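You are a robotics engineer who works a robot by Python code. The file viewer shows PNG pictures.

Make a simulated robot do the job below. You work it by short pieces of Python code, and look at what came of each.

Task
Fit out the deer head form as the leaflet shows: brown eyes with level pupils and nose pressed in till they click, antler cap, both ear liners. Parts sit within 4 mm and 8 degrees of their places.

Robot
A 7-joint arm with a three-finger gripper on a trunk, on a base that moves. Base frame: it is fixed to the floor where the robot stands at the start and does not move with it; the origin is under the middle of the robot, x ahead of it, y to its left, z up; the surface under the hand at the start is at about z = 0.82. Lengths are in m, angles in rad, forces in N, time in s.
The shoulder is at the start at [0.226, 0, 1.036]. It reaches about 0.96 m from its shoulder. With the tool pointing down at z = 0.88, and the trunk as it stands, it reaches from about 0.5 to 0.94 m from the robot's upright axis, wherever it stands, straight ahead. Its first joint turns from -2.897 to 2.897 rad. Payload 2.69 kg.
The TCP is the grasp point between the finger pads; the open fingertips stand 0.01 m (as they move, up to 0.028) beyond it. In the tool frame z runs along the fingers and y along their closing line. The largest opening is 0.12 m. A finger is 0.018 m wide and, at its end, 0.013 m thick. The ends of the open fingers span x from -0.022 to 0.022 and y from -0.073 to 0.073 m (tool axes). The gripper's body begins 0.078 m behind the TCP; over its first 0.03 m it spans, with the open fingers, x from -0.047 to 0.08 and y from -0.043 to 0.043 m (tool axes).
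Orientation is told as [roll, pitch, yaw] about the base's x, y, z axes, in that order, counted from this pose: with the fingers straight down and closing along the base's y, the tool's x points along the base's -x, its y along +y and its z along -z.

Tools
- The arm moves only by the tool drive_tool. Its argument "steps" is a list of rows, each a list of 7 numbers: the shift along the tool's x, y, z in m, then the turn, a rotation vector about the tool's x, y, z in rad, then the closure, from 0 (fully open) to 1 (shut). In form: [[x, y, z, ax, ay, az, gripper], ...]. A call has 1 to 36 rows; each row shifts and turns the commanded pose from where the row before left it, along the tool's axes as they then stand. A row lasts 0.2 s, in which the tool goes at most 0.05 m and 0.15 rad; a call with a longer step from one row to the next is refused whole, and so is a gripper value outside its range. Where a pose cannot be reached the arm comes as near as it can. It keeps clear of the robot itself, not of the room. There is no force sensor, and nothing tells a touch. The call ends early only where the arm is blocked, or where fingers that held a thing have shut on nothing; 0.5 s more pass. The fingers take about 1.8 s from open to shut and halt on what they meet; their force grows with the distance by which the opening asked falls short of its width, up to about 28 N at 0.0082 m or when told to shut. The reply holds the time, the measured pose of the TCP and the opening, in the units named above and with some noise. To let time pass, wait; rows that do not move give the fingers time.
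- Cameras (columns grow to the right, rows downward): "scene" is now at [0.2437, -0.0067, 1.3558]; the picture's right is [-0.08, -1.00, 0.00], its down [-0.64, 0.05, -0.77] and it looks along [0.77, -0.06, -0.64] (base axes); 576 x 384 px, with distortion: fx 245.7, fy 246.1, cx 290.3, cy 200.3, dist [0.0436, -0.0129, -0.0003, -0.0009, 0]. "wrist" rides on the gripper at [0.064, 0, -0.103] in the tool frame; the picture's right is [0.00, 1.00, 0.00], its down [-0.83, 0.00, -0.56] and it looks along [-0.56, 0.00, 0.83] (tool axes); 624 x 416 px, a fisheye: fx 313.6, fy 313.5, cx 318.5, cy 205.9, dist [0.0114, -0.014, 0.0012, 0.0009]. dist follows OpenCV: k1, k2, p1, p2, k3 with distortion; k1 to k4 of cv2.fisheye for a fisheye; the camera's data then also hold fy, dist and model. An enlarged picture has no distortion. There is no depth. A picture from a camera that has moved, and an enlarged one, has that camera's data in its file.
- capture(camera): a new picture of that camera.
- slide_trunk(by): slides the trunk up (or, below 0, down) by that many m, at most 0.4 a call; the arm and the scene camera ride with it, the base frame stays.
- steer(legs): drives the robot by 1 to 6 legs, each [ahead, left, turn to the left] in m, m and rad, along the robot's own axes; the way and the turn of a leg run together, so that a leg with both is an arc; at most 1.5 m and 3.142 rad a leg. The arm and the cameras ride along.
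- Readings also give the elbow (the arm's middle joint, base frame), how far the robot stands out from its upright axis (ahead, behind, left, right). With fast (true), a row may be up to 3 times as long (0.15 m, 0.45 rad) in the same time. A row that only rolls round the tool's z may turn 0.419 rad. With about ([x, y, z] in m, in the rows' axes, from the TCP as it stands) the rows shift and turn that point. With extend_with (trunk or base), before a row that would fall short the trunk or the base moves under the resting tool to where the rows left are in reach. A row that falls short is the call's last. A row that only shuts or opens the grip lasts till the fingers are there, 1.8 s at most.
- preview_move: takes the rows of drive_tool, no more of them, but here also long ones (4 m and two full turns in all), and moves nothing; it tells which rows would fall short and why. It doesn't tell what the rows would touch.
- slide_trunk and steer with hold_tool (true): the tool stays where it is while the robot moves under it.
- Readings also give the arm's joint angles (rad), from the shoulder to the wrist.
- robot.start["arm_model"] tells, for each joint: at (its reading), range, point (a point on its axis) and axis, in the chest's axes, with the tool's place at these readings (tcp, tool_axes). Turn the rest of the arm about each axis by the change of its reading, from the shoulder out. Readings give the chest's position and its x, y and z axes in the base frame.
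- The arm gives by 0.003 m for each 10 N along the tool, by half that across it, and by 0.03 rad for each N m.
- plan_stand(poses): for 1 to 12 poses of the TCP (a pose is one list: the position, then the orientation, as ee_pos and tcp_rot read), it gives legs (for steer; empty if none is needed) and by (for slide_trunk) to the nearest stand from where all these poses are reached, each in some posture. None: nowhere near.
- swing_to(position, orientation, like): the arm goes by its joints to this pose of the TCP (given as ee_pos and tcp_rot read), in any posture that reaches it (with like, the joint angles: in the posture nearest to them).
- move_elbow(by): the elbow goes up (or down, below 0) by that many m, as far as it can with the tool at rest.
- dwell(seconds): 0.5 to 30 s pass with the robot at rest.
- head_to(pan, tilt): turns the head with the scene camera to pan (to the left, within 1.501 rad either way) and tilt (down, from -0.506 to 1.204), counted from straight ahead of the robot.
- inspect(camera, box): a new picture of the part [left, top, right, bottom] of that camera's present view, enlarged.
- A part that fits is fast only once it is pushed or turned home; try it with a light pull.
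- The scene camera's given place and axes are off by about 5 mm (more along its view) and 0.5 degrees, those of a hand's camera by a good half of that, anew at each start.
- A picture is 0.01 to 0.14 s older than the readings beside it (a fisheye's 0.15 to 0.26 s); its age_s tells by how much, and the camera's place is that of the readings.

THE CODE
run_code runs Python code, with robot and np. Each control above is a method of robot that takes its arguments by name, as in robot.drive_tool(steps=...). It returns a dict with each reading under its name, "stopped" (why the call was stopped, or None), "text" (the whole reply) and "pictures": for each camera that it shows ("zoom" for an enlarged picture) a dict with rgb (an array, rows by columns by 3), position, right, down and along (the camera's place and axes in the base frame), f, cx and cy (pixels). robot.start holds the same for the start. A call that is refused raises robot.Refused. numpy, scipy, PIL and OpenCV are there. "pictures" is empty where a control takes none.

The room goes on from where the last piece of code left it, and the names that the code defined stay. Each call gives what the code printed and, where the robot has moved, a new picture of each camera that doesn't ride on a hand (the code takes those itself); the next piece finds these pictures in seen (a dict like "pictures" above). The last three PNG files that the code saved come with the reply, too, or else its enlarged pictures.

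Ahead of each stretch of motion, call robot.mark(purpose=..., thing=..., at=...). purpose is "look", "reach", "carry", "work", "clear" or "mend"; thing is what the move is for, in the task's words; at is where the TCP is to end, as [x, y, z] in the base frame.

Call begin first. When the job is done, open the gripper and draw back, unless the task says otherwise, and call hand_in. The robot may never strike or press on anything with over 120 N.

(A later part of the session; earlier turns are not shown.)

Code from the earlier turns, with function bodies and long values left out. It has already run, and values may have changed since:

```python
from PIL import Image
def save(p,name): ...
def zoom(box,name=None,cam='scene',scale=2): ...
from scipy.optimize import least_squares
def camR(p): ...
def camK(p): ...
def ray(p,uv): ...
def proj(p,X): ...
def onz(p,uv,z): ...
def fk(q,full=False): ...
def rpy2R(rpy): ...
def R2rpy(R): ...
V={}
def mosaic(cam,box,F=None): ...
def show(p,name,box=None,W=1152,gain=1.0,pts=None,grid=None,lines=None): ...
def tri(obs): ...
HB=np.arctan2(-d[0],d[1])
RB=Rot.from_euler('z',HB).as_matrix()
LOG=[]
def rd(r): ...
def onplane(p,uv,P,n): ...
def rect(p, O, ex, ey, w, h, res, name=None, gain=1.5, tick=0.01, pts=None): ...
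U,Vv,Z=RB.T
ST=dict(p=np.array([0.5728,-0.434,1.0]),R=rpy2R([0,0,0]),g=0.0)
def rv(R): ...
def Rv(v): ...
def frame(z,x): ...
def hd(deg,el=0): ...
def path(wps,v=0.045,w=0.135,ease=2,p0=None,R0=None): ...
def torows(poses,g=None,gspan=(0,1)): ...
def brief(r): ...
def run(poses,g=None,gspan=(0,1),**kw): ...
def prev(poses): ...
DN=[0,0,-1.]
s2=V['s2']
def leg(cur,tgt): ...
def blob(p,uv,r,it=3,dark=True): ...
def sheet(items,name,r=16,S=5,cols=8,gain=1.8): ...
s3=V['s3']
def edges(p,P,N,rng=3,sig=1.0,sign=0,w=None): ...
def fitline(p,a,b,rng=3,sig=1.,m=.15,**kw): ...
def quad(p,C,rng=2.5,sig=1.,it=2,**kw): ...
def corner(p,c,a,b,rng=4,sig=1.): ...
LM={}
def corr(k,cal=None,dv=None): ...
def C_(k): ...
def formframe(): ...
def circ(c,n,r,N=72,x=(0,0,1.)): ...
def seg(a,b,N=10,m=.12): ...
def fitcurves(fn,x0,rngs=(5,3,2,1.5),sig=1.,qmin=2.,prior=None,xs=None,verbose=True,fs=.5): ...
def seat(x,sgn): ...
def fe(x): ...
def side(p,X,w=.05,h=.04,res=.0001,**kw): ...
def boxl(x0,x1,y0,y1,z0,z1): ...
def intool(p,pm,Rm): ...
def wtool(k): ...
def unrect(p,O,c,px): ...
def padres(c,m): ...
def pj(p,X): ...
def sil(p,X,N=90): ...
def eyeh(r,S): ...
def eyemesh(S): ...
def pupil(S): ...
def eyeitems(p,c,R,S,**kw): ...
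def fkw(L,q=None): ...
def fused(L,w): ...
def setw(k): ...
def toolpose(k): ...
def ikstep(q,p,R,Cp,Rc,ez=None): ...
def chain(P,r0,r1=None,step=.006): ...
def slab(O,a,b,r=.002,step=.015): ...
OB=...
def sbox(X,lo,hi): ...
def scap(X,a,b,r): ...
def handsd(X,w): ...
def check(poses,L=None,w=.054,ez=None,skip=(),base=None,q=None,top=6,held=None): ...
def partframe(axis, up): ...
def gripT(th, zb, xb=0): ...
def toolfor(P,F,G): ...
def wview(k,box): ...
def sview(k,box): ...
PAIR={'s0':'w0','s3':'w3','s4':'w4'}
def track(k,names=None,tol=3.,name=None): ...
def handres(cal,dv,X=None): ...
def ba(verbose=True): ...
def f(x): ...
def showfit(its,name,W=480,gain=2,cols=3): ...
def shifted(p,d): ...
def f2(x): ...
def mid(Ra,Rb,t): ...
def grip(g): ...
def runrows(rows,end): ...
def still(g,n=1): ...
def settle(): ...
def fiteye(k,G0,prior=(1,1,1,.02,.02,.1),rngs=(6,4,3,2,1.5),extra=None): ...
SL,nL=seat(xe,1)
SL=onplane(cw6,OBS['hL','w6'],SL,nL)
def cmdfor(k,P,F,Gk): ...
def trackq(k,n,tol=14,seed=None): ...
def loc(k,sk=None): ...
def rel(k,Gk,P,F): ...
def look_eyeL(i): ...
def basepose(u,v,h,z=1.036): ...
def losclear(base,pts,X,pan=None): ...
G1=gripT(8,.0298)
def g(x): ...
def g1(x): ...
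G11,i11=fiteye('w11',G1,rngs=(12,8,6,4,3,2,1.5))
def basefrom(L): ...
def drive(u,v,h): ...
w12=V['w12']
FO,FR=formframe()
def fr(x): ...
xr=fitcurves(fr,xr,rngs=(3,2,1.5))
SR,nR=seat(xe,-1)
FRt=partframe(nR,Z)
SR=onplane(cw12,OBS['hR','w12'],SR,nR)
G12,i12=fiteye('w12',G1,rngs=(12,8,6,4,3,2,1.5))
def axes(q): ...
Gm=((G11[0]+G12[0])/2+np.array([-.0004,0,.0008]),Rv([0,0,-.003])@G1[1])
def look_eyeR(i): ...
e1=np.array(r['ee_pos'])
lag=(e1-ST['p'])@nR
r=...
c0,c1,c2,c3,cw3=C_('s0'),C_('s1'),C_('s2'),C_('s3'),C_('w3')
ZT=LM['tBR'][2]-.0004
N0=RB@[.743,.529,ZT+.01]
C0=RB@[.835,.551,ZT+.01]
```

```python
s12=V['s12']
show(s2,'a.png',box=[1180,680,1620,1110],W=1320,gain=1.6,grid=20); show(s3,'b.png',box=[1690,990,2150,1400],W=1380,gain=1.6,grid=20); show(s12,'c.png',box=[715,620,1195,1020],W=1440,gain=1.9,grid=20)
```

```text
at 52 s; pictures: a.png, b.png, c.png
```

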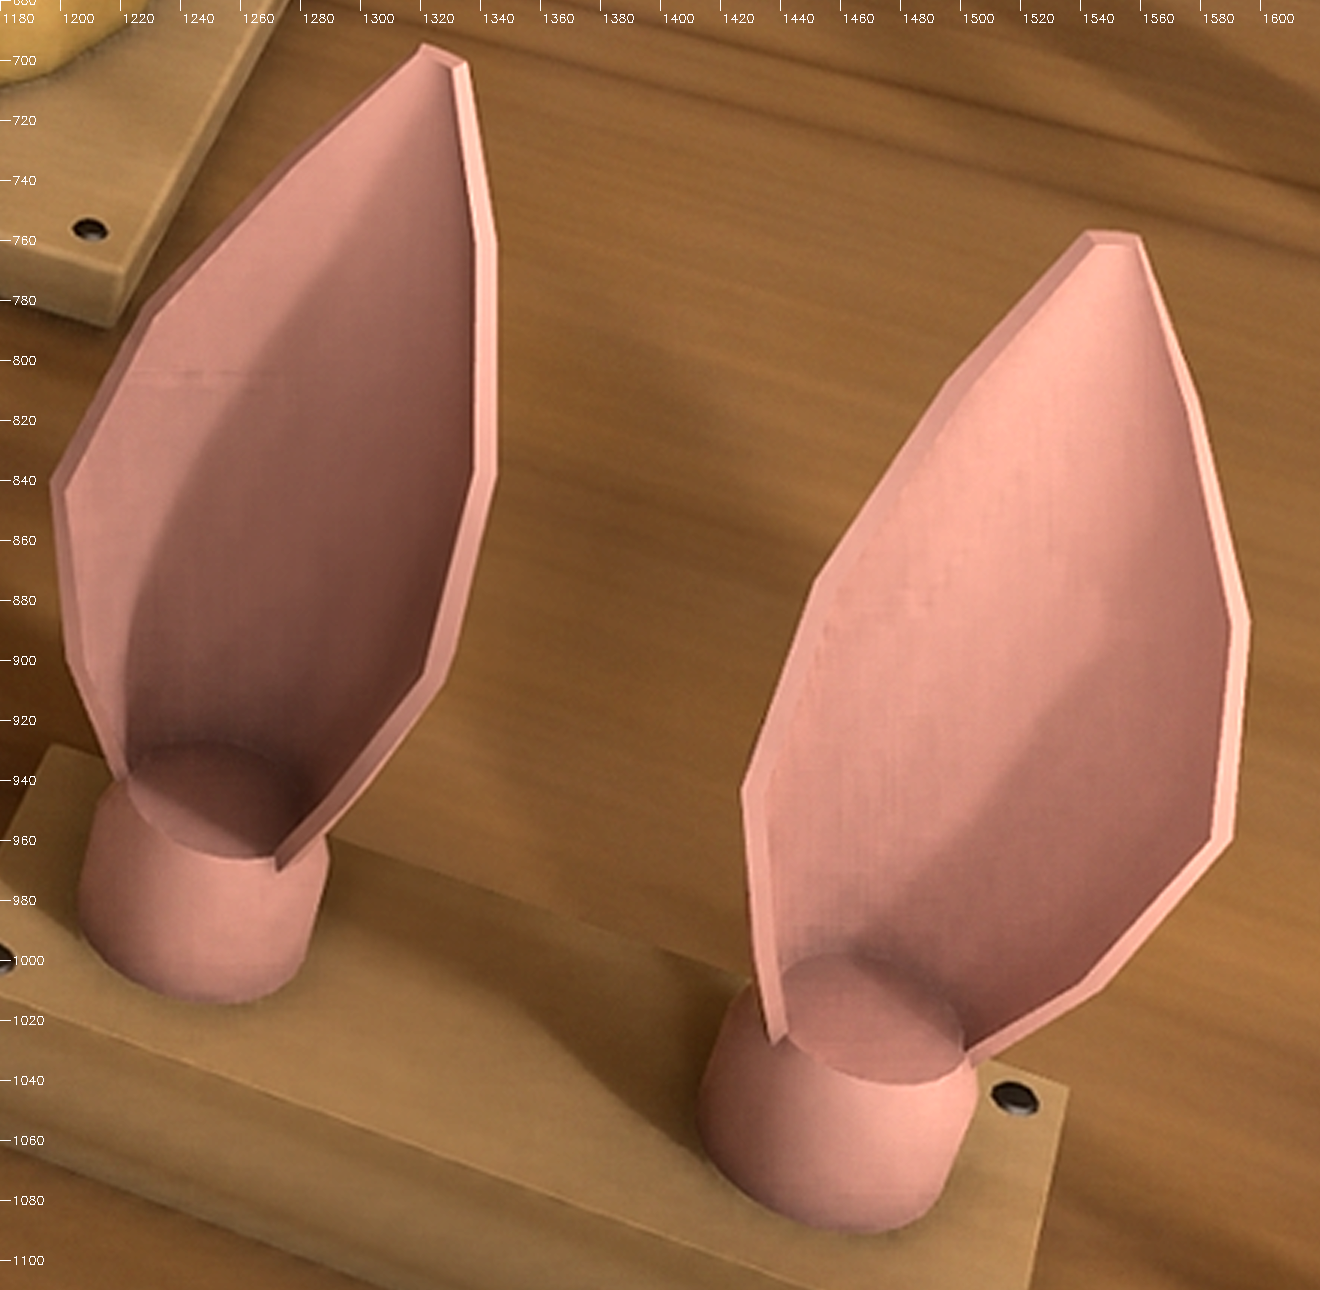

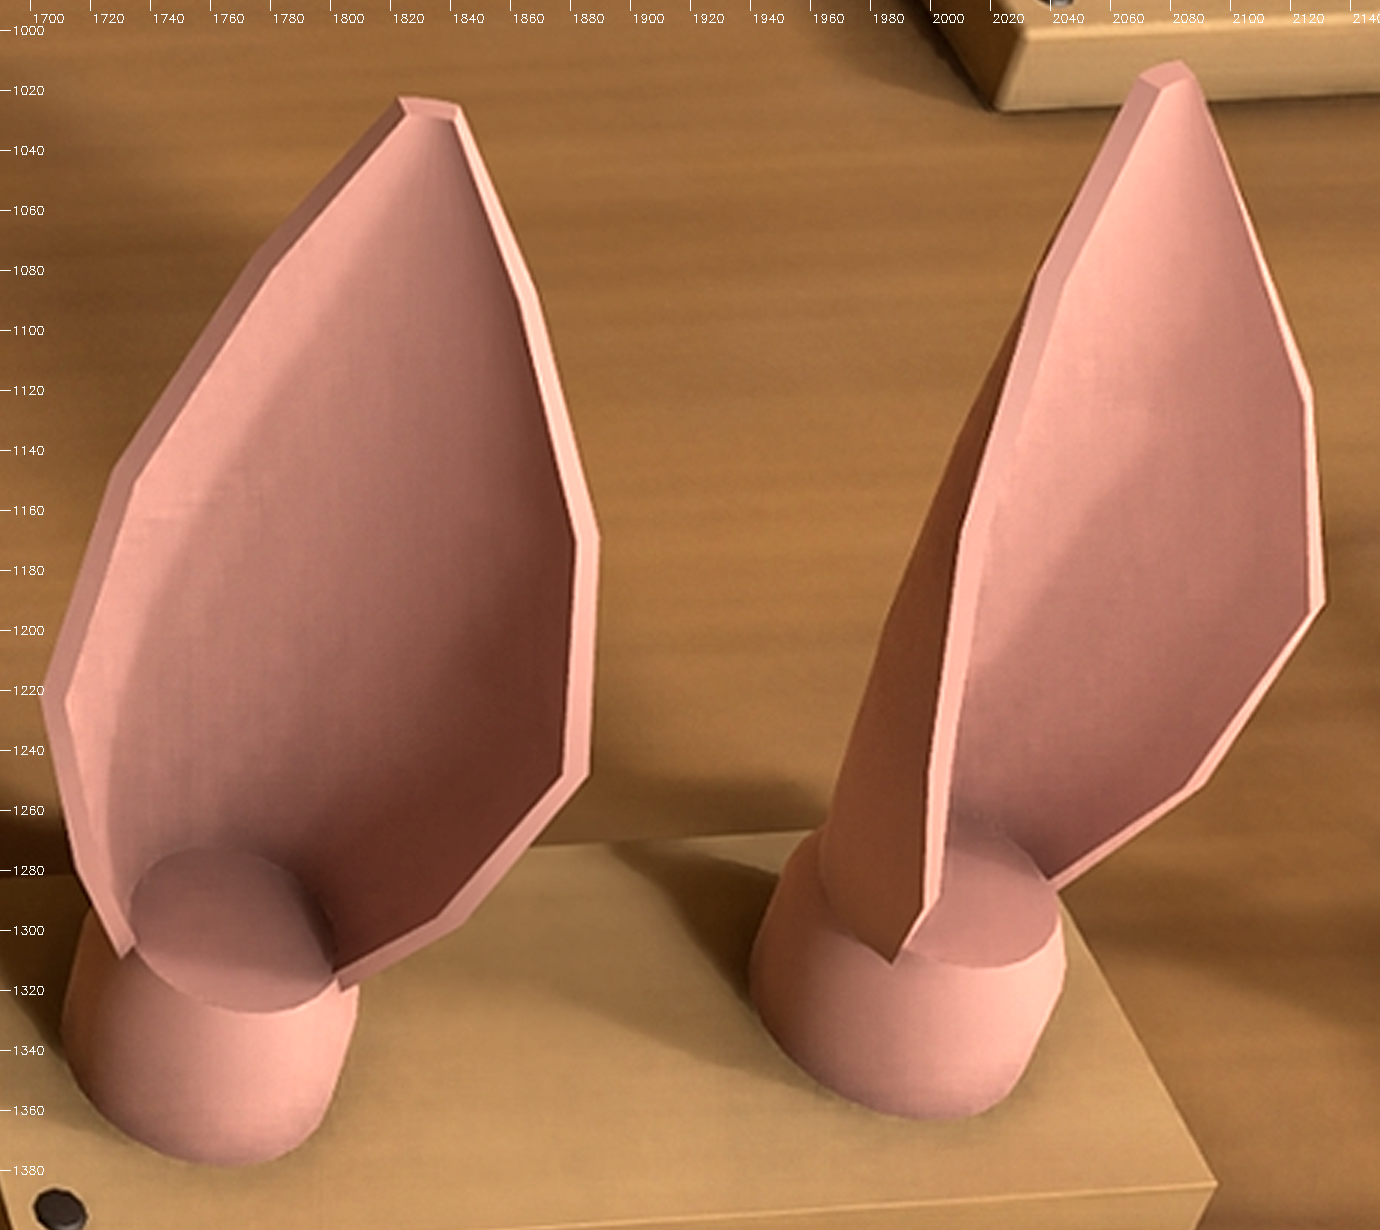

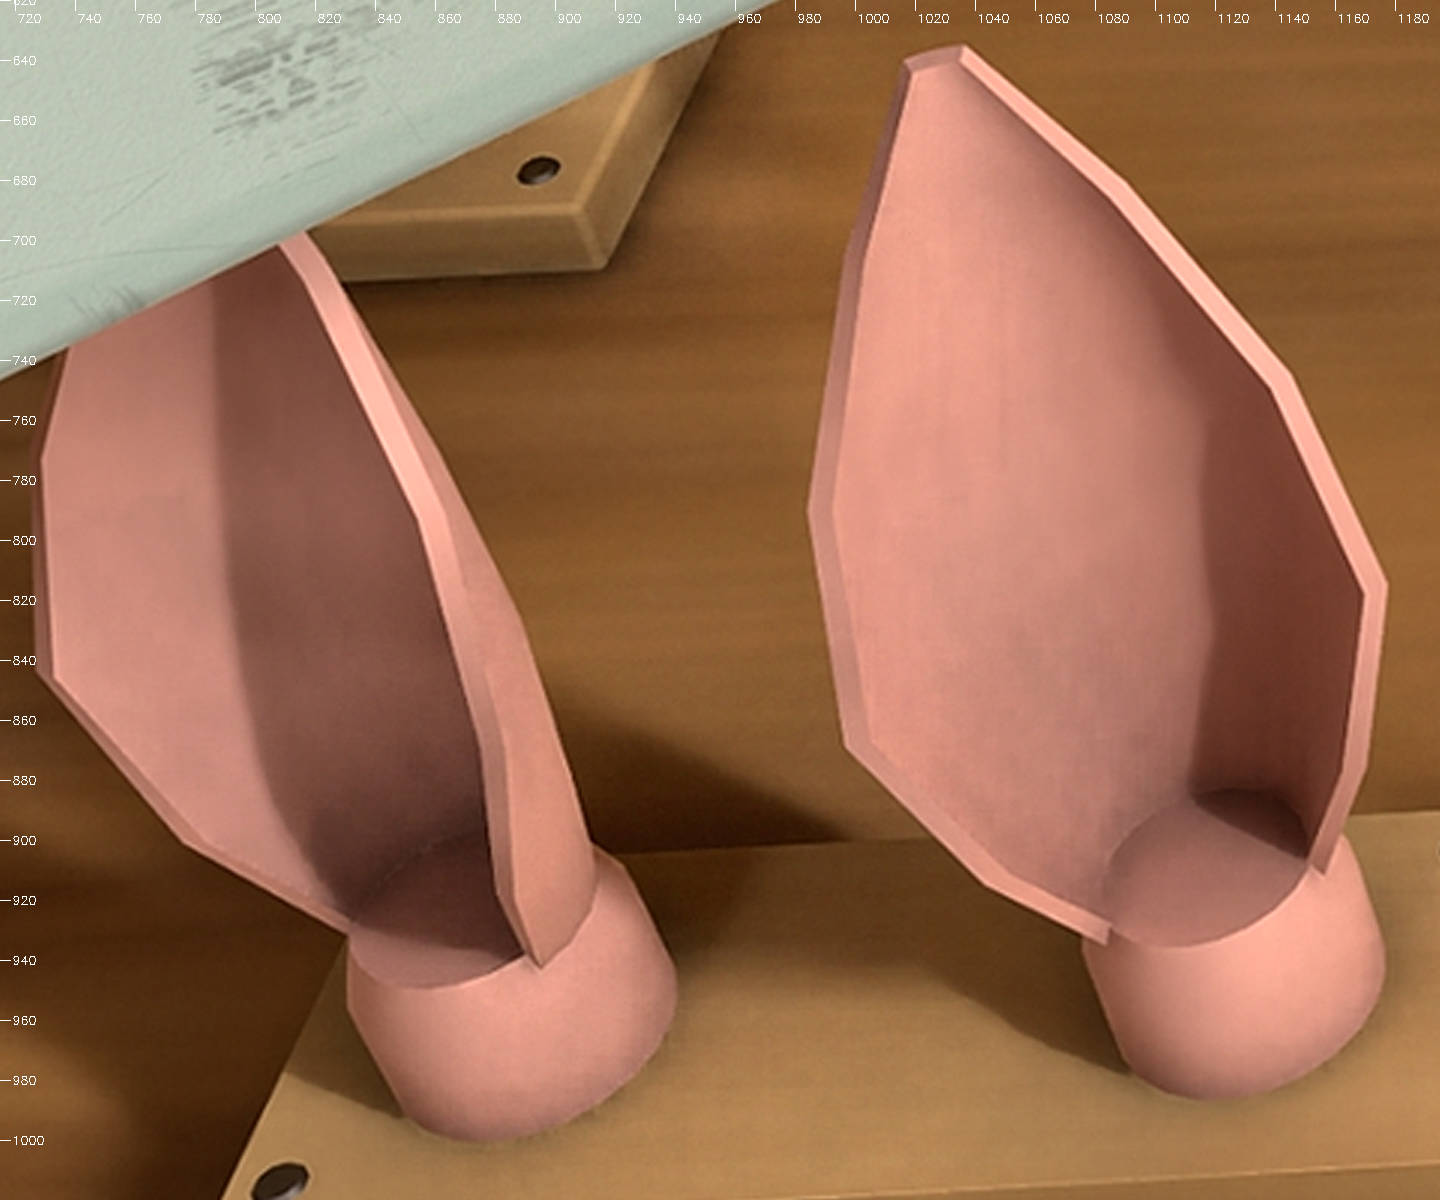

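```python
c2,c3,c12=C_('s2'),C_('s3'),C_('s12')
PK=[(0,c2,(1180,680),dict(L0=(120,783),L1=(66,660),L2=(50,483),L3=(146,305),L5=(422,44),R0=(277,872),R2=(446,683),R3=(497,472),R4=(497,243),R5=(466,63))),
(0,c3,(1690,990),dict(L0=(122,960),L1=(74,866),L2=(41,701),L3=(112,469),L4=(255,253),L5=(398,97),R0=(342,993),R1=(461,925),R2=(589,773),R3=(600,535),R4=(538,292),R5=(460,105))),
(0,c12,(715,620),dict(L1=(185,843),L2=(37,670),R0=(541,968))),
(1,c2,(1180,680),dict(L0=(772,1045),L2=(741,791),L3=(814,581),L4=(946,382),L5=(1086,231),R0=(975,1066),R1=(1101,990),R2=(1233,840),R3=(1250,620),R4=(1199,398),R5=(1141,236))),
(1,c3,(1690,990),dict(L0=(893,963),L1=(923,909),L2=(928,775),L3=(960,527),L4=(1036,275),L5=(1138,76),R0=(1058,893),R1=(1203,786),R2=(1326,603),R3=(1312,390))),
(1,c12,(715,620),dict(L0=(1106,946),L1=(984,885),L2=(845,746),L3=(807,512),L4=(845,259),L5=(903,60),R0=(1326,877),R1=(1367,766),R2=(1388,584),R3=(1291,373),R4=(1128,183),R5=(964,44)))]
ZE=LM['eL'][2]-.0002
def earpose(x,i): return RB@[x[3*i]/1000,x[3*i+1]/1000,ZE],RB@Rv([0,0,np.radians(x[3*i+2])])
def res(x):
    Vt=x[6:].reshape(6,3)/1000; out=[]
    for i,p,o,d in PK:
        P,R=earpose(x,i)
        for n,uv in d.items(): out.append(pj(p,P+R@(Vt[int(n[1])]*[1,1 if n[0]=='L' else -1,1]))-(np.array(uv)/3+o))
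    for i,p,o,uv in [(0,c3,(1690,990),(235,929)),(1,c12,(715,620),(1207,868)),(1,c2,(1180,680),(872,1018)),(0,c2,(1180,680),(220,799))]:
        P,R=earpose(x,i); out.append((pj(p,P+Z*Vt[0,2])-(np.array(uv)/3+o))*.3)
    return np.concatenate(out)
s=least_squares(res,np.r_[742,195,-5,743,105,20,np.c_[np.zeros(6),[14,24,33,30,20,3],[28,42,70,105,135,160]].ravel()],loss='soft_l1'); xa=s.x; print(xa[:6]);print(xa[6:].reshape(6,3),np.abs(s.fun).max())
def revolve(pr,n=72):
    a=np.linspace(0,2*np.pi,n,endpoint=False); return np.concatenate([np.c_[r*np.cos(a),r*np.sin(a),np.full(n,h)] for r,h in pr])/1000
def earitems(p,P,R,Vt,K,Vi=None,knob=True):
    out=[]
    for W_ in [Vt]+([Vi] if Vi is not None else []):
        for sg in (1,-1):
            X=P+(W_*[1,sg,1]/1000)@R.T; out+=[(p,seg(X[j],X[j+1],10)) for j in range(5)]
    if knob:
        top=pj(p,P+R[:,2]*K[4]/1000); dn=pj(p,P)-top; dn/=np.linalg.norm(dn)
        out.append((p,sil(p,P+revolve([(K[0],K[5]),(K[1],K[2]),(K[3],K[4])])@R.T),dict(mask=lambda Q:((Q-top)@dn)/np.linalg.norm(Q-top,axis=1)>.3)))
        out.append((p,circ(P+R[:,2]*K[4]/1000,R[:,2],K[3]/1000,x=R[:,0])[24:49]))
    return out
def fa(x): return sum([earitems(p,*earpose(x,i),x[6:24].reshape(6,3),x[24:30],x[30:48].reshape(6,3)) for i,p,o,d in PK],[])
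x0=np.r_[xa,17,17,15,13,28,0,(xa[6:].reshape(6,3)-[1.2,2,0]).ravel()]
xA=fitcurves(fa,x0,rngs=(2,2,1.5,1.5,1.2),prior=lambda x:(x-x0)*.1,verbose=False); print(xA[:6]);print(xA[6:24].reshape(6,3),xA[24:30]);print(xA[30:].reshape(6,3))
its=fa(xA); show(s3,'a.png',box=[1690,990,2150,1400],W=1380,gain=1.5,lines=[pj(c3,i[1]) for i in its if i[0] is c3])
show(w12,'b.png',box=[100,420,700,1150],W=800,gain=1.7,grid=50); show(s3,'c.png',box=[720,950,1020,1260],W=900,gain=1.7,grid=20)
```

```text
[740.7306 197.6749 -13.7912 742.2611 102.0809  20.9478]
[[ -7.5172  14.1086  25.5366]
 [-13.629   23.7209  49.6907]
 [-12.8621  32.5499  79.7777]
 [ -2.3524  28.2883 109.9188]
 [  8.4119  16.1761 137.6922]
 [ 13.9586   3.4444 159.9191]] 1.7067732362504557
[740.1126 197.9667 -13.9638 741.7299 101.9445  20.9532]
[[ -6.792   14.2976  25.6643]
 [-13.2019  23.6501  49.9511]
 [-12.2533  32.5463  79.9498]
 [ -1.9254  28.3013 109.8672]
 [  8.924   16.0984 137.9276]
 [ 14.6407   3.495  159.8004]] [17.9593 17.9777 17.8341 14.474  28.0864  0.043 ]
[[ -6.7168  14.178   25.3552]
 [-14.0415  24.9164  53.2401]
 [-12.5186  29.3427  81.0136]
 [ -3.3446  25.6036 109.8977]
 [  6.6737  13.9677 138.0409]
 [ 11.8286   2.3602 160.6056]]
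at 52 s; pictures: a.png, b.png, c.png
```

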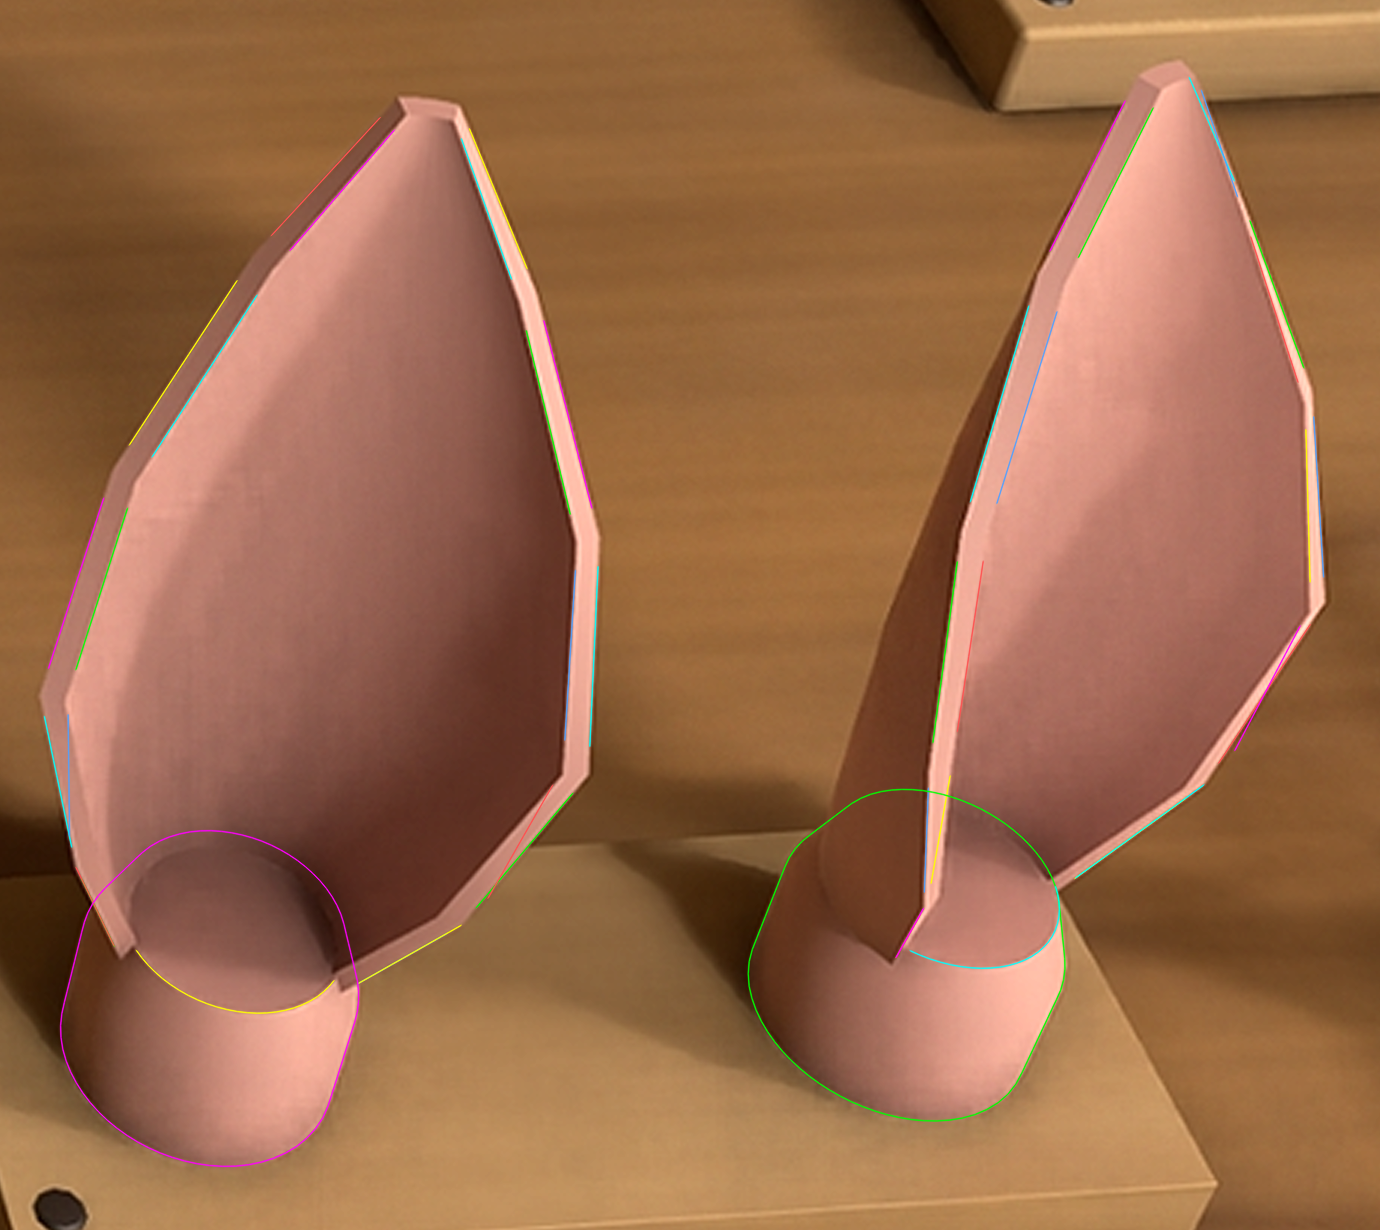

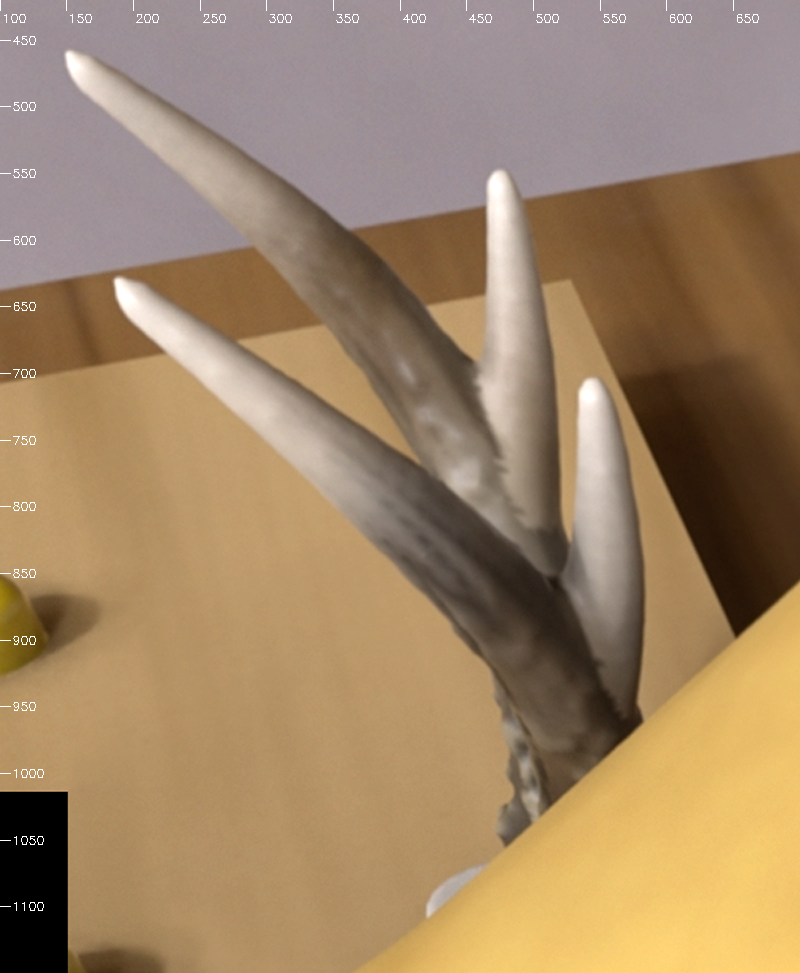

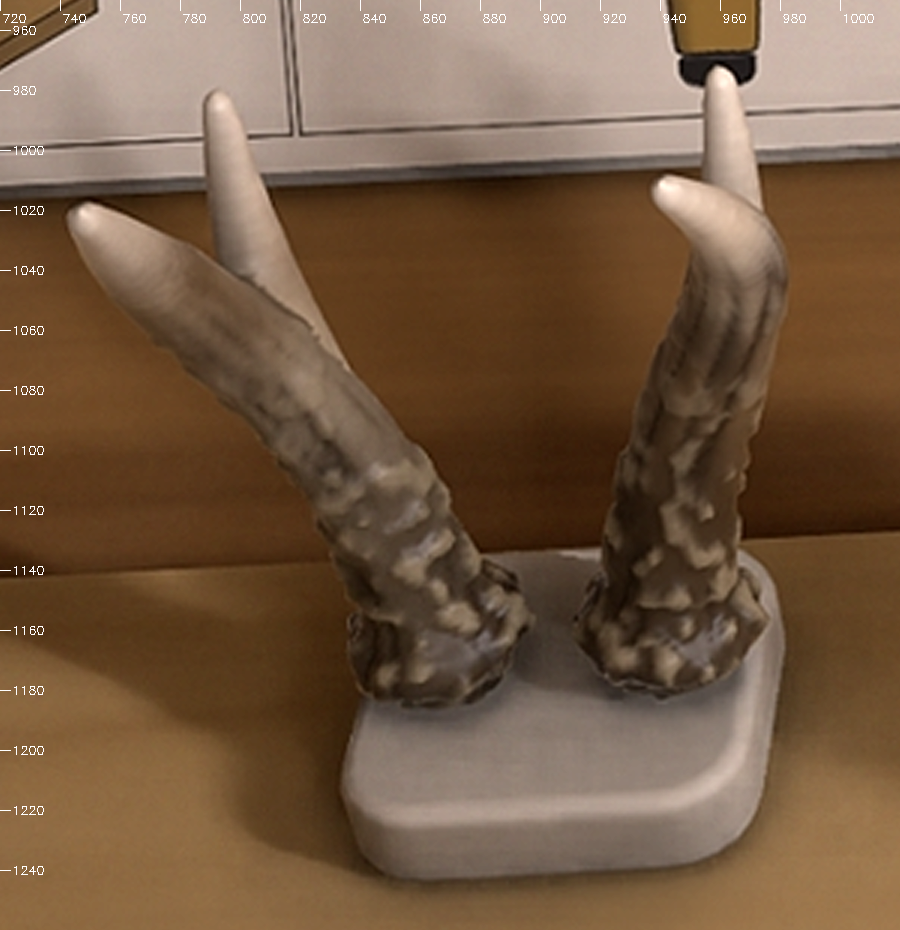

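```python
c0,c1,c2,c3,cw3,cw12=[C_(k) for k in('s0','s1','s2','s3','w3','w12')]
def nosemesh(S):
    H=np.r_[S[:8].reshape(4,2),[[S[8],0]]]; P=np.r_[H,H[:4][::-1]*[1,-1]]
    return np.concatenate([np.c_[P*[sx,sy]+[ox,0],np.full(9,h)] for h,sx,sy,ox in [(0,1,1,0),(S[9],1,1,0),(S[10],S[11],S[11],S[14]*(1-S[11])),(S[12],S[13],S[13],S[14]*(1-S[13]))]])/1000
def traypose(x): return RB@[x[0]/1000,x[1]/1000,ZT+x[3]/1000],RB@Rv([0,0,np.radians(x[2])])
def fn(x):
    P,R=traypose(x); return [(p,sil(p,P+nosemesh(x[4:])@R.T,120),dict(sign=1)) for p in (c1,c2,c3,cw3)]
x0=np.r_[743,524.5,0,.3, -16,12,-5,21,5,24,15,19,19, 12,19,.88,23,.6,0]
xN=fitcurves(fn,x0,rngs=(6,4,3,2,2,1.5),prior=lambda x:(x-x0)*np.r_[.01,.01,.01,1,5,np.full(14,.1)],verbose=False); print('nose',xN)
showfit(fn(xN),'a.png',W=400,gain=3,cols=4)
def rrect(a,b,r,n=8):
    t=np.linspace(0,np.pi/2,n); return np.concatenate([np.c_[sx*(a-r)+r*np.cos(t+k*np.pi/2),sy*(b-r)+r*np.sin(t+k*np.pi/2)] for k,(sx,sy) in enumerate([(1,1),(-1,1),(-1,-1),(1,-1)])])
def capmesh(S): return np.concatenate([np.c_[rrect(S[0]-d,S[1]-d,S[2]-d),np.full(32,h)] for h,d in[(0,0),(S[3]-S[4],0),(S[3],S[4])]])/1000
def fc(x):
    P,R=traypose(x); return [(p,sil(p,P+capmesh(x[4:])@R.T,160),dict(sign=1,w=(.6,.2,-1.1))) for p in (c0,c1,c2,c3)]
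x0=np.r_[831,550.5,.5,.3,24.5,28,10,17,2]
xC=fitcurves(fc,x0,rngs=(4,3,2,1.5),qmin=4,prior=lambda x:(x-x0)*np.r_[.01,.01,.01,3,np.full(5,.2)]); print('cap',xC)
showfit(fc(xC),'b.png',W=400,gain=2,cols=4)
PC,RCp=traypose(xC)
d3=lambda a:np.array(a)/3+[720,950]; dw=lambda a:np.array(a)*.75+[100,420]
AT={}
for n,a,b in [('FL',(84,218),(80,64)),('BL',(219,104),(500,183)),('FR',(667,190),(127,291)),('BR',(719,80),(592,391))]:
    X,e=tri([(c3,d3(a)),(cw12,dw(b))]); AT[n]=RCp.T@(X-PC); print(n,AT[n]*1e3,e)
ANT=np.array([[4,16,17,12],[5,17,27,9.5],[8,22,50,9],[7,29,75,8],[-2,35,100,6],[-17,37,126,2.6]])/1000
def antl(sg): return ANT[:,:3]*[1,sg,1]
T_=[]
for p in (c2,c3,cw12):
    for sg in(1,-1):
        X=PC+antl(sg)@RCp.T; T_+=[(p,X)]+[(p,circ(X[j],X[j]-p['position'],ANT[j,3])) for j in range(6)]
showfit(T_,'c.png',W=500,gain=1.7)
```

```text
nose [741.1211 523.8403   0.9992   2.2542 -16.0096  12.7136  -5.6437  21.6625   7.3606  25.2371  18.0895  20.0278  21.945   10.2223  15.6924   0.8893  24.9192
   0.       7.5302]
n 466 mad px 0.2 sd [0.0441 0.0284 0.0552 0.0383 0.0335 0.0229 0.0729 0.113  0.1275]
cap [833.9834 551.2348   0.7914   1.7819  25.8143  28.5842  11.7698  13.2668   1.1145]
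FL [-21.9753  35.9522 125.6891] [0.0002 0.0002]
BL [ 22.8059  33.6516 105.6535] [0.0002 0.0002]
FR [-21.9802 -36.5946 125.9619] [0.0002 0.0002]
BR [ 23.1084 -33.9145 105.6636] [0.0001 0.0001]
at 52 s; pictures: a.png, b.png, c.png
```

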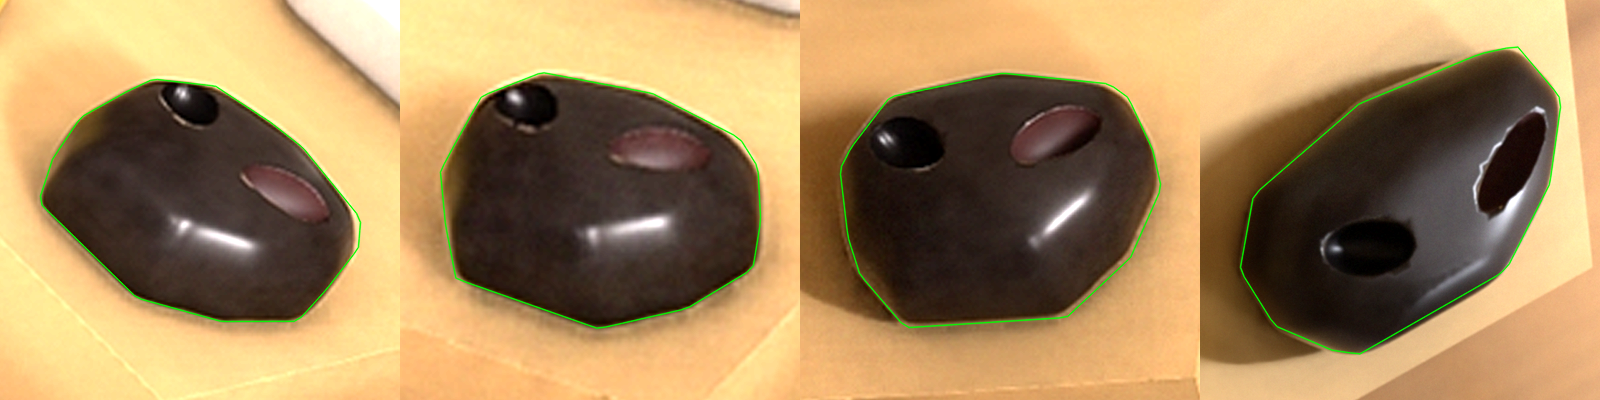

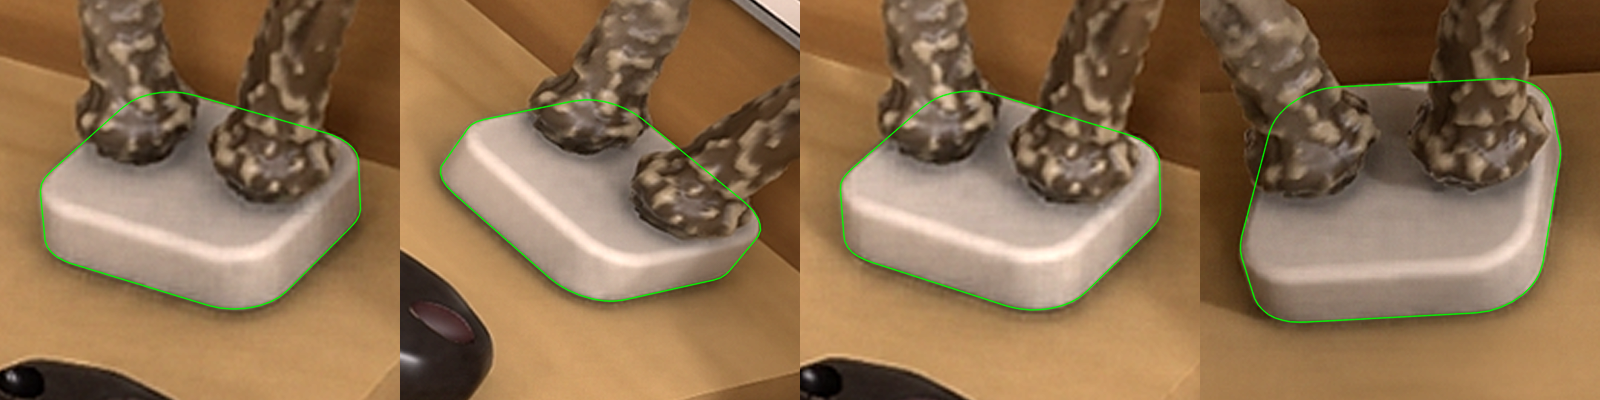

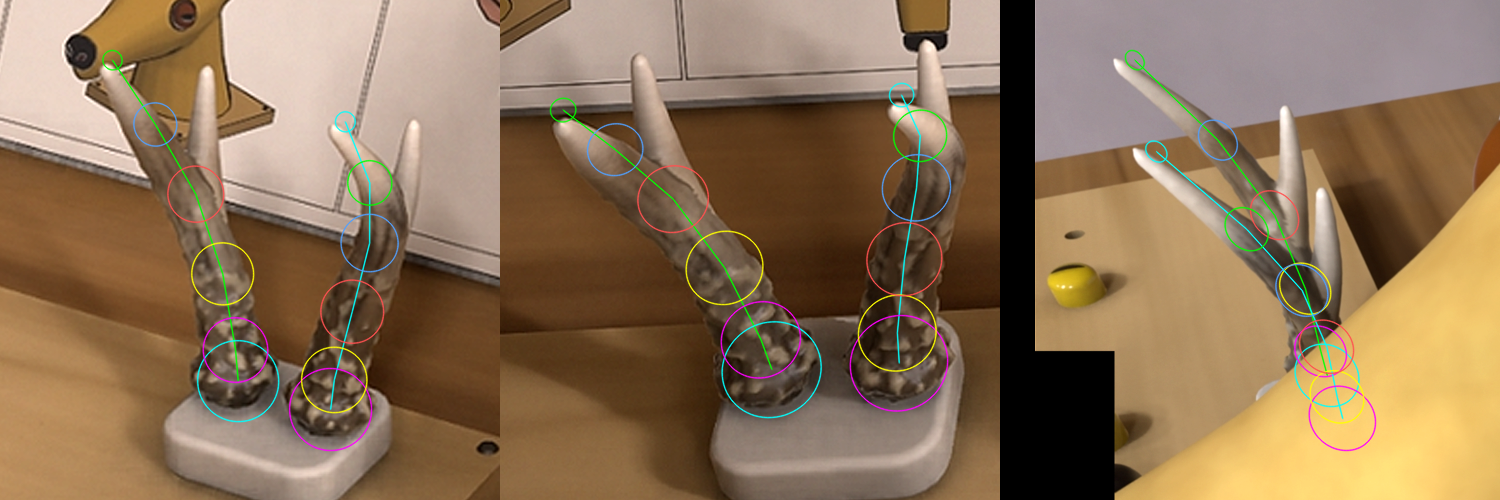

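```python
ANT=np.array([[5,16,17,11.5],[5,17,27,9],[7,24,50,8.5],[6,32,75,8],[-4,37,100,6],[-22,36.3,125.8,2.6]])/1000
def dense(A,n=5): return np.vstack([A[i]+np.linspace(0,1,n,endpoint=False)[:,None]*(A[i+1]-A[i]) for i in range(len(A)-1)]+[A[-1]])
ANTS=np.vstack([dense(A*[1,sg,1,1]) for sg in(1,-1) for A in(ANT,np.array([[8,27,60,6],[16,32,83,5.5],[23,33.8,105.7,2.6]])/1000)])
PLATE=np.array([[x,y,.007,.007] for x in np.linspace(-.018,.018,4) for y in np.linspace(-.021,.021,4)])
def place(S,P,R): return np.c_[P+S[:,:3]@R.T,S[:,3]]
EV=xA[6:24].reshape(6,3)/1000
def earcloud():
    rows=[]
    for v,bk in zip(dense(EV,4),np.interp(np.arange(21),[0,8,20],[.016,.018,.017])):
        a=np.linspace(-np.pi/2,np.pi/2,9); rows.append(np.c_[v[0]+(bk-v[0])*np.cos(a),v[1]*np.sin(a),np.full(9,v[2]),np.zeros(9)])
    return np.vstack(rows+[np.c_[revolve([(18,1),(18,18)],12),np.zeros(24)]])
EARS=earcloud()
PA,RA=earpose(xA,0); PBb,RBb=earpose(xA,1); OB['earL']=place(EARS,PA,RA); OB['earR']=place(EARS,PBb,RBb); OB['cap']=place(np.vstack([ANTS,PLATE]),PC,RCp)
OB['eyes']=np.array([np.r_[SL+nL*.004,.0165],np.r_[SR+nR*.004,.0165]]); OB['estand']=slab((.712,.072,.851),(.058,0,0),(0,.156,0),step=.01)
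def pitchgrip(p,pt,xt,zt):
    # tool heads along the part's +x, pitched down by p; part point pt lies at tool (xt,0,zt). returns part frame in tool
    Rt=frame(hd(0,-p),[0,0,1]); return np.array([xt,0,zt])-Rt.T@np.array(pt),Rt.T
for p in (50,55,60,65):
    for uc in (-.016,-.02):
        Gc=pitchgrip(p,[uc,0,.0005],-.022,.0265); X=place(ANTS,*Gc)
        print(p,uc,[{m:round((d-X[:,3])[ANTS[:,2]>.026].min()*1e3) for m,d in handsd(X[:,:3],w).items() if m in('fingers','thumb','body','cam')} for w in(.057,.08)])
for n in 'lr':
    P,nn=seat(xr,1 if n=='l' else -1); Qd=np.array([LM[n+str(i)] for i in range(4)]); bk=(Qd[0]+Qd[1]-Qd[2]-Qd[3])/2; F=frame(nn,bk); print(n,RB.T@F[:,0],((Qd-P)@F*1e3).round(2).tolist())
```

```text
50 -0.016 [{'fingers': -2, 'thumb': 3, 'body': 26, 'cam': 28}, {'fingers': 7, 'thumb': 13, 'body': 26, 'cam': 28}]
50 -0.02 [{'fingers': -1, 'thumb': 4, 'body': 29, 'cam': 30}, {'fingers': 10, 'thumb': 14, 'body': 29, 'cam': 30}]
55 -0.016 [{'fingers': -3, 'thumb': 2, 'body': 16, 'cam': 23}, {'fingers': 2, 'thumb': 12, 'body': 16, 'cam': 23}]
55 -0.02 [{'fingers': -2, 'thumb': 3, 'body': 20, 'cam': 25}, {'fingers': 6, 'thumb': 14, 'body': 20, 'cam': 25}]
60 -0.016 [{'fingers': -4, 'thumb': 2, 'body': 7, 'cam': 19}, {'fingers': -4, 'thumb': 8, 'body': 7, 'cam': 19}]
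60 -0.02 [{'fingers': -3, 'thumb': 3, 'body': 10, 'cam': 20}, {'fingers': 0, 'thumb': 12, 'body': 10, 'cam': 20}]
65 -0.016 [{'fingers': -9, 'thumb': 1, 'body': -3, 'cam': 16}, {'fingers': -9, 'thumb': 3, 'body': -3, 'cam': 16}]
65 -0.02 [{'fingers': -5, 'thumb': 2, 'body': 1, 'cam': 17}, {'fingers': -5, 'thumb': 7, 'body': 1, 'cam': 17}]
l [ 0.988  -0.0951 -0.1216] [[5.78, 3.66, 0.9], [6.25, -3.46, 0.59], [-7.38, -7.15, 0.45], [-6.48, 7.34, -0.02]]
r [ 0.9839  0.1374 -0.1141] [[7.39, -3.59, -0.17], [7.58, 3.62, -0.22], [-6.89, 7.33, 0.06], [-7.05, -7.29, 0.1]]
at 52 s; pictures: none, as the robot has not moved
```

```python
M_=FR@np.diag([1,-1,1.])@FR.T
for i in range(4): LM['l%d'%i]=FO+M_@(LM['r%d'%i]-FO)
for k in ['s3','s4','s6']: trackq(k,'l',3)
PN,RN=traypose(xN); PN=PN-Z*(xN[3]-.6)/1000
def noseseat():
    Qd=np.array([LM['n%d'%i] for i in range(4)]); return Qd.mean(0),frame(-FR[:,0],Z)
SN,FN=noseseat(); SCp=np.mean([LM['c%d'%i] for i in range(4)],0)
Rt=frame(DN,[0,1,0]); GN=(np.array([0,0,.0285])-Rt.T@[.003,0,0],Rt.T)
pn,Rn=toolfor(PN,RN,GN); pni,Rni=toolfor(SN,FN,GN)
GC=pitchgrip(55,[-.02,0,.0005],-.022,.0265); pcg,Rcg=toolfor(PC,RCp,GC); pci,Rci=toolfor(SCp,FR,GC)
HN=np.array([[x,0,.02,.021] for x in(-.006,.006)]+[[0,0,.036,.007]]); HC=place(np.vstack([ANTS,PLATE,[[0,0,-.008,.008]]]),*GC)
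WPa=[(ST['p']+nR*.035+Z*.004,ST['R'],.02),(RB@[.82,.23,1.10],mid(ST['R'],Rn,.3)),(RB@[.70,.27,1.085],Rv([0,0,-np.radians(30)])@Rn)]
a=path(WPa); qa=check(a,w=.05)
for b in [(.224,-.173,30),(.20,-.15,30),(.22,-.22,40)]:
    print(b); B=basepose(*b); b0=basefrom(LOG[-1]); b0=np.r_[(RB.T@[b0[0],b0[1],0])[:2],np.degrees(b0[2]-HB)]; B0=basepose(*b0); mn=9
    for s_ in np.linspace(0,1,8):
        Bs=basepose(*(b0+(np.array(b)-b0)*s_)); D=Bs[1]@B0[1].T; e=(Bs[0]+D@(a[-1][0]-B0[0]),D@a[-1][1]); check([e],base=Bs,q=qa,top=0); mn=min(mn,min(v[0] for v in check.best.values()))
    print(' drive clearance',mn,RB.T@e[0])
    q=check(path([(pn+Z*.05,Rn),(pn,Rn)],p0=e[0],R0=e[1]),base=B,q=qa,w=.06,skip=['nose','tray'])
    q=check(path([(pn+Z*.02,Rn),(pn+Z*.06-U*.01,Rn),(pni+FN[:,2]*.06,Rni),(pni,Rni)],p0=pn,R0=Rn),base=B,q=q,w=.038,skip=['nose','tray'],held=HN)
    q=check(path([(pni+FN[:,2]*.05,Rni),(pcg-Rcg[:,2]*.07,Rcg),(pcg,Rcg)],p0=pni,R0=Rni),base=B,q=q,w=.08,skip=['nose','tray'])
    q=check(path([(pcg+Z*.03,Rcg),(pcg+Z*.17,Rcg),(pci+Z*.05,Rci),(pci,Rci)],p0=pcg,R0=Rcg),base=B,q=q,w=.057,skip=['nose','tray','cap']); print('  los',losclear(B,check.pts,SCp,-.05))
```

```text
ik err 0.0000 lim 0.00 q [-1.52  1.88  1.17  1.4   1.31  2.01 -1.07] elbow [0.377 0.237 1.16 ] wrist [0.7  0.27 1.32]
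   eyes/thumb 7@1, form/thumb 7@0, eyes/fingers 10@0, form/fingers 21@0, rack/wrist 21@2, rack/motor 25@3
(0.224, -0.173, 30)
 drive clearance 0.0637219454805808 [0.5575 0.4457 1.085 ]
 ik err 0.0000 lim 0.00 q [-1.02  1.66  1.47  0.95  1.56  1.7  -1.  ] elbow [0.466 0.298 1.07 ] wrist [0.744 0.524 1.117]
   cap/fingers 16@8, cap/body 23@9, bench/fingers 35@10, bench/thumb 35@10, cap/motor 42@10, cap/ring 44@10
 ik err 0.0000 lim 0.23 q [-1.81  0.66  1.19  2.09  1.42  0.89 -0.86] elbow [0.285 0.129 0.759] wrist [0.502 0.346 0.951]
   form/held -18@23, form/thumb 0@23, form/fingers 7@23, bench/held 21@0, cap/body 23@0, cap/fingers 26@1
 ik err 0.0000 lim 0.45 q [-1.1   1.43  1.15  1.01  1.55  1.36  0.67] elbow [0.433 0.3   0.999] wrist [0.682 0.549 1.082]
   cap/fingers 6@26, cap/thumb 12@26, form/thumb 14@0, cap/body 20@26, form/fingers 23@0, cap/cam 25@26
 ik err 0.0000 lim 0.39 q [-0.95  1.7   1.11  1.36  1.5   1.44  0.05] elbow [0.486 0.291 1.096] wrist [0.801 0.351 1.262]
   form/fingers 6@16, form/thumb 11@16, eyes/fingers 35@16, bench/fingers 36@0, bench/thumb 44@0, eyes/thumb 46@16
  los 0.10316457099166078
(0.2, -0.15, 30)
 drive clearance 0.0637219454805808 [0.5335 0.4687 1.085 ]
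 ik err 0.0000 lim 0.00 q [-1.    1.66  1.48  1.01  1.55  1.7  -1.08] elbow [0.449 0.319 1.071] wrist [0.744 0.524 1.117]
   cap/fingers 16@9, cap/body 23@10, bench/fingers 35@11, bench/thumb 35@11, cap/motor 42@11, cap/ring 44@11
 ik err 0.0000 lim 0.23 q [-1.8   0.65  1.25  2.15  1.51  0.84 -0.93] elbow [0.266 0.153 0.757] wrist [0.502 0.346 0.951]
   form/held -18@23, form/thumb 0@23, form/fingers 7@23, bench/held 21@0, cap/body 23@0, cap/fingers 26@1
 ik err 0.0000 lim 0.38 q [-1.09  1.43  1.18  1.08  1.56  1.33  0.59] elbow [0.413 0.323 0.997] wrist [0.682 0.549 1.082]
   cap/fingers 6@26, cap/thumb 12@26, form/thumb 14@0, cap/body 20@26, form/fingers 23@0, cap/cam 25@26
 ik err 0.0000 lim 0.37 q [-0.9   1.71  1.13  1.36  1.51  1.42  0.  ] elbow [0.48  0.309 1.102] wrist [0.801 0.351 1.262]
   form/fingers 6@16, form/thumb 11@16, eyes/fingers 35@16, bench/fingers 36@0, bench/thumb 44@0, eyes/thumb 46@16
  los 0.09884397042524877
(0.22, -0.22, 40)
 drive clearance 0.0637219454805808 [0.441  0.4473 1.085 ]
 ik err 0.0000 lim 0.00 q [-0.71  1.67  1.5   0.73  1.56  1.69 -0.91] elbow [0.487 0.273 1.074] wrist [0.744 0.524 1.117]
   cap/fingers 16@13, cap/body 23@14, bench/fingers 35@15, bench/thumb 35@15, cap/motor 42@15, cap/ring 44@15
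 ik err 0.0000 lim 0.24 q [-1.55  0.72  1.19  2.02  1.41  0.82 -0.85] elbow [0.265 0.138 0.773] wrist [0.502 0.346 0.951]
   form/held -18@23, form/thumb 0@23, form/fingers 7@23, bench/held 21@0, cap/body 23@0, cap/fingers 26@1
 ik err 0.0000 lim 0.51 q [-0.82  1.47  1.16  0.82  1.52  1.34  0.74] elbow [0.447 0.283 1.014] wrist [0.682 0.549 1.082]
   cap/fingers 6@26, cap/thumb 12@26, form/thumb 14@0, cap/body 20@26, form/fingers 23@0, cap/cam 25@26
 ik err 0.0000 lim 0.36 q [-0.7   1.72  1.14  1.22  1.5   1.42  0.12] elbow [0.487 0.269 1.104] wrist [0.801 0.351 1.262]
   form/fingers 6@16, form/thumb 11@16, eyes/fingers 35@16, bench/fingers 36@0, bench/thumb 44@0, eyes/thumb 46@16
  los 0.09787850458793072
at 52 s; pictures: none, as the robot has not moved
```

```python
pc=RB@[.85,.235,1.085]
a=path([(ST['p']+nR*.03+Z*.004,ST['R'],.02),(pc,mid(ST['R'],Rv([0,0,-np.radians(30)])@Rn,.45))]); qa=check(a,w=.05)
def sweep(b,pose,q,w=.06,skip=(),held=None):
    b0=basefrom(LOG[-1]); b0=np.r_[(RB.T@[b0[0],b0[1],0])[:2],np.degrees(b0[2]-HB)]; B0=basepose(*b0); mn=(9,)
    for s_ in np.linspace(0,1,14):
        Bs=basepose(*(b0+(np.array(b)-b0)*s_)); D=Bs[1]@B0[1].T; e=(Bs[0]+D@(pose[0]-B0[0]),D@pose[1]); check([e],base=Bs,q=q,top=0,w=w,skip=skip,held=held); k=min(check.best,key=check.best.get); mn=min(mn,(check.best[k][0],k,s_))
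    print(' drive clearance',mn,RB.T@e[0]); return mn[0],e
m,e=sweep((.224,-.165,30),a[-1],qa); assert m>.035
robot.mark(purpose='clear',thing='second brown eye',at=pc.tolist())
ST['g']=.58; r=runrows(still(.58)+torows(a),a[-1])
robot.mark(purpose='reach',thing='nose',at=pn.tolist())
r=drive(.224,-.165,30)
b=path([(pn+Z*.045,Rn)]); check(b,w=.06); assert min(v[0] for v in check.best.values())>.012
r=run(b,g=.52); settle()
wview('w15',[60,5,470,250]); sview('s15',[20,100,330,290]); PAIR['s15']='w15'
show(V['w15'],'a.png',gain=2,grid=100); show(V['s15'],'b.png',gain=1.6,grid=100); print(V['w15']['rgb'].shape)
```

```text
ik err 0.0000 lim 0.23 q [-1.27  1.88  1.26  1.6   1.94  1.78 -1.35] elbow [0.461 0.215 1.155] wrist [0.785 0.101 1.268]
   form/thumb 7@0, eyes/thumb 7@0, eyes/fingers 10@0, form/fingers 21@0, rack/wrist 23@2, rack/motor 27@3
 drive clearance (np.float64(0.03606810365399793), ('form', 'fingers'), np.float64(0.38461538461538464)) [0.705  0.4982 1.085 ]
t 55.6 ee [ 0.8414 -0.2562  1.0867] bench [0.8478 0.2342 1.0867] grip 0.0509 q [-1.272, 1.883, 1.258, 1.607, 1.93, 1.778, -1.356] elbow(b) [0.4595 0.2145 1.1568] chest [0.139, -0.2062, 1.0371] stopped None
   err tool mm [-0.2397 -1.6713 -2.3583] mrad [ 0.5053 -3.342  -0.8701]  cam in cmd tool [  64.9066   -1.609  -105.4756] cam in meas tool [  64.8012    0.0667 -103.3345] [-0.4618 -0.4593  1.5169]
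leg [ 0.1014 -0.0951  0.522 ]
t 57.6 ee [0.8595 0.0469 1.0863] bench [0.7007 0.4999 1.0863] grip 0.0509 q [-1.274, 1.881, 1.258, 1.609, 1.929, 1.78, -1.356] elbow(b) [0.373  0.2883 1.159 ] chest [0.226, -0.263, 1.0363] stopped None
   err tool mm [ 1.1918  0.4369 -0.7139] mrad [-4.0549 -5.3123  1.0827]  cam in cmd tool [  64.6714    0.2591 -105.5682] cam in meas tool [  62.9217    0.1795 -105.19  ] [-0.4592 -0.4628  1.5149]
stand [ 0.2214 -0.1649  0.    ] 30.14007001625283
 ik err 0.0000 lim 0.18 q [-1.    1.65  1.32  0.95  1.65  1.83 -1.02] elbow [0.47  0.305 1.075] wrist [0.744 0.524 1.162]
   cap/fingers 16@8, nose/thumb 31@8, nose/fingers 32@8, cap/body 33@8, tray/fingers 47@8, tray/thumb 47@8
t 59.6 ee [0.9084 0.0427 0.9288] bench [0.7443 0.5226 0.9288] grip 0.0569 q [-0.997, 1.686, 1.375, 0.941, 1.588, 1.801, -1.016] elbow(b) [0.4691 0.3021 1.0846] chest [0.2265, -0.2631, 1.036] stopped None
   err tool mm [-1.3443  0.1371 -1.7373] mrad [ 1.9982 -7.0005 -0.5047]  cam in cmd tool [  62.6655    0.802  -106.6373] cam in meas tool [  63.2736    0.487  -105.3467] [-0.462  -0.4628  1.5156]
t 60.1 ee [0.9083 0.0428 0.929 ] bench [0.7441 0.5226 0.929 ] grip 0.0569 q [-0.998, 1.684, 1.374, 0.942, 1.588, 1.799, -1.016] elbow(b) [0.4671 0.3043 1.0858] chest [0.2264, -0.2631, 1.036] stopped None
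   err tool mm [-1.311  -0.0003 -1.9373] mrad [-0.9955 -6.0007  1.4853]  cam in cmd tool [  63.2716    1.6036 -105.8373] cam in meas tool [  63.9604    1.6122 -104.2841] [-0.4641 -0.4616  1.5143]
(2533, 3762, 3)
at 60 s; pictures: scene, a.png, b.png
```

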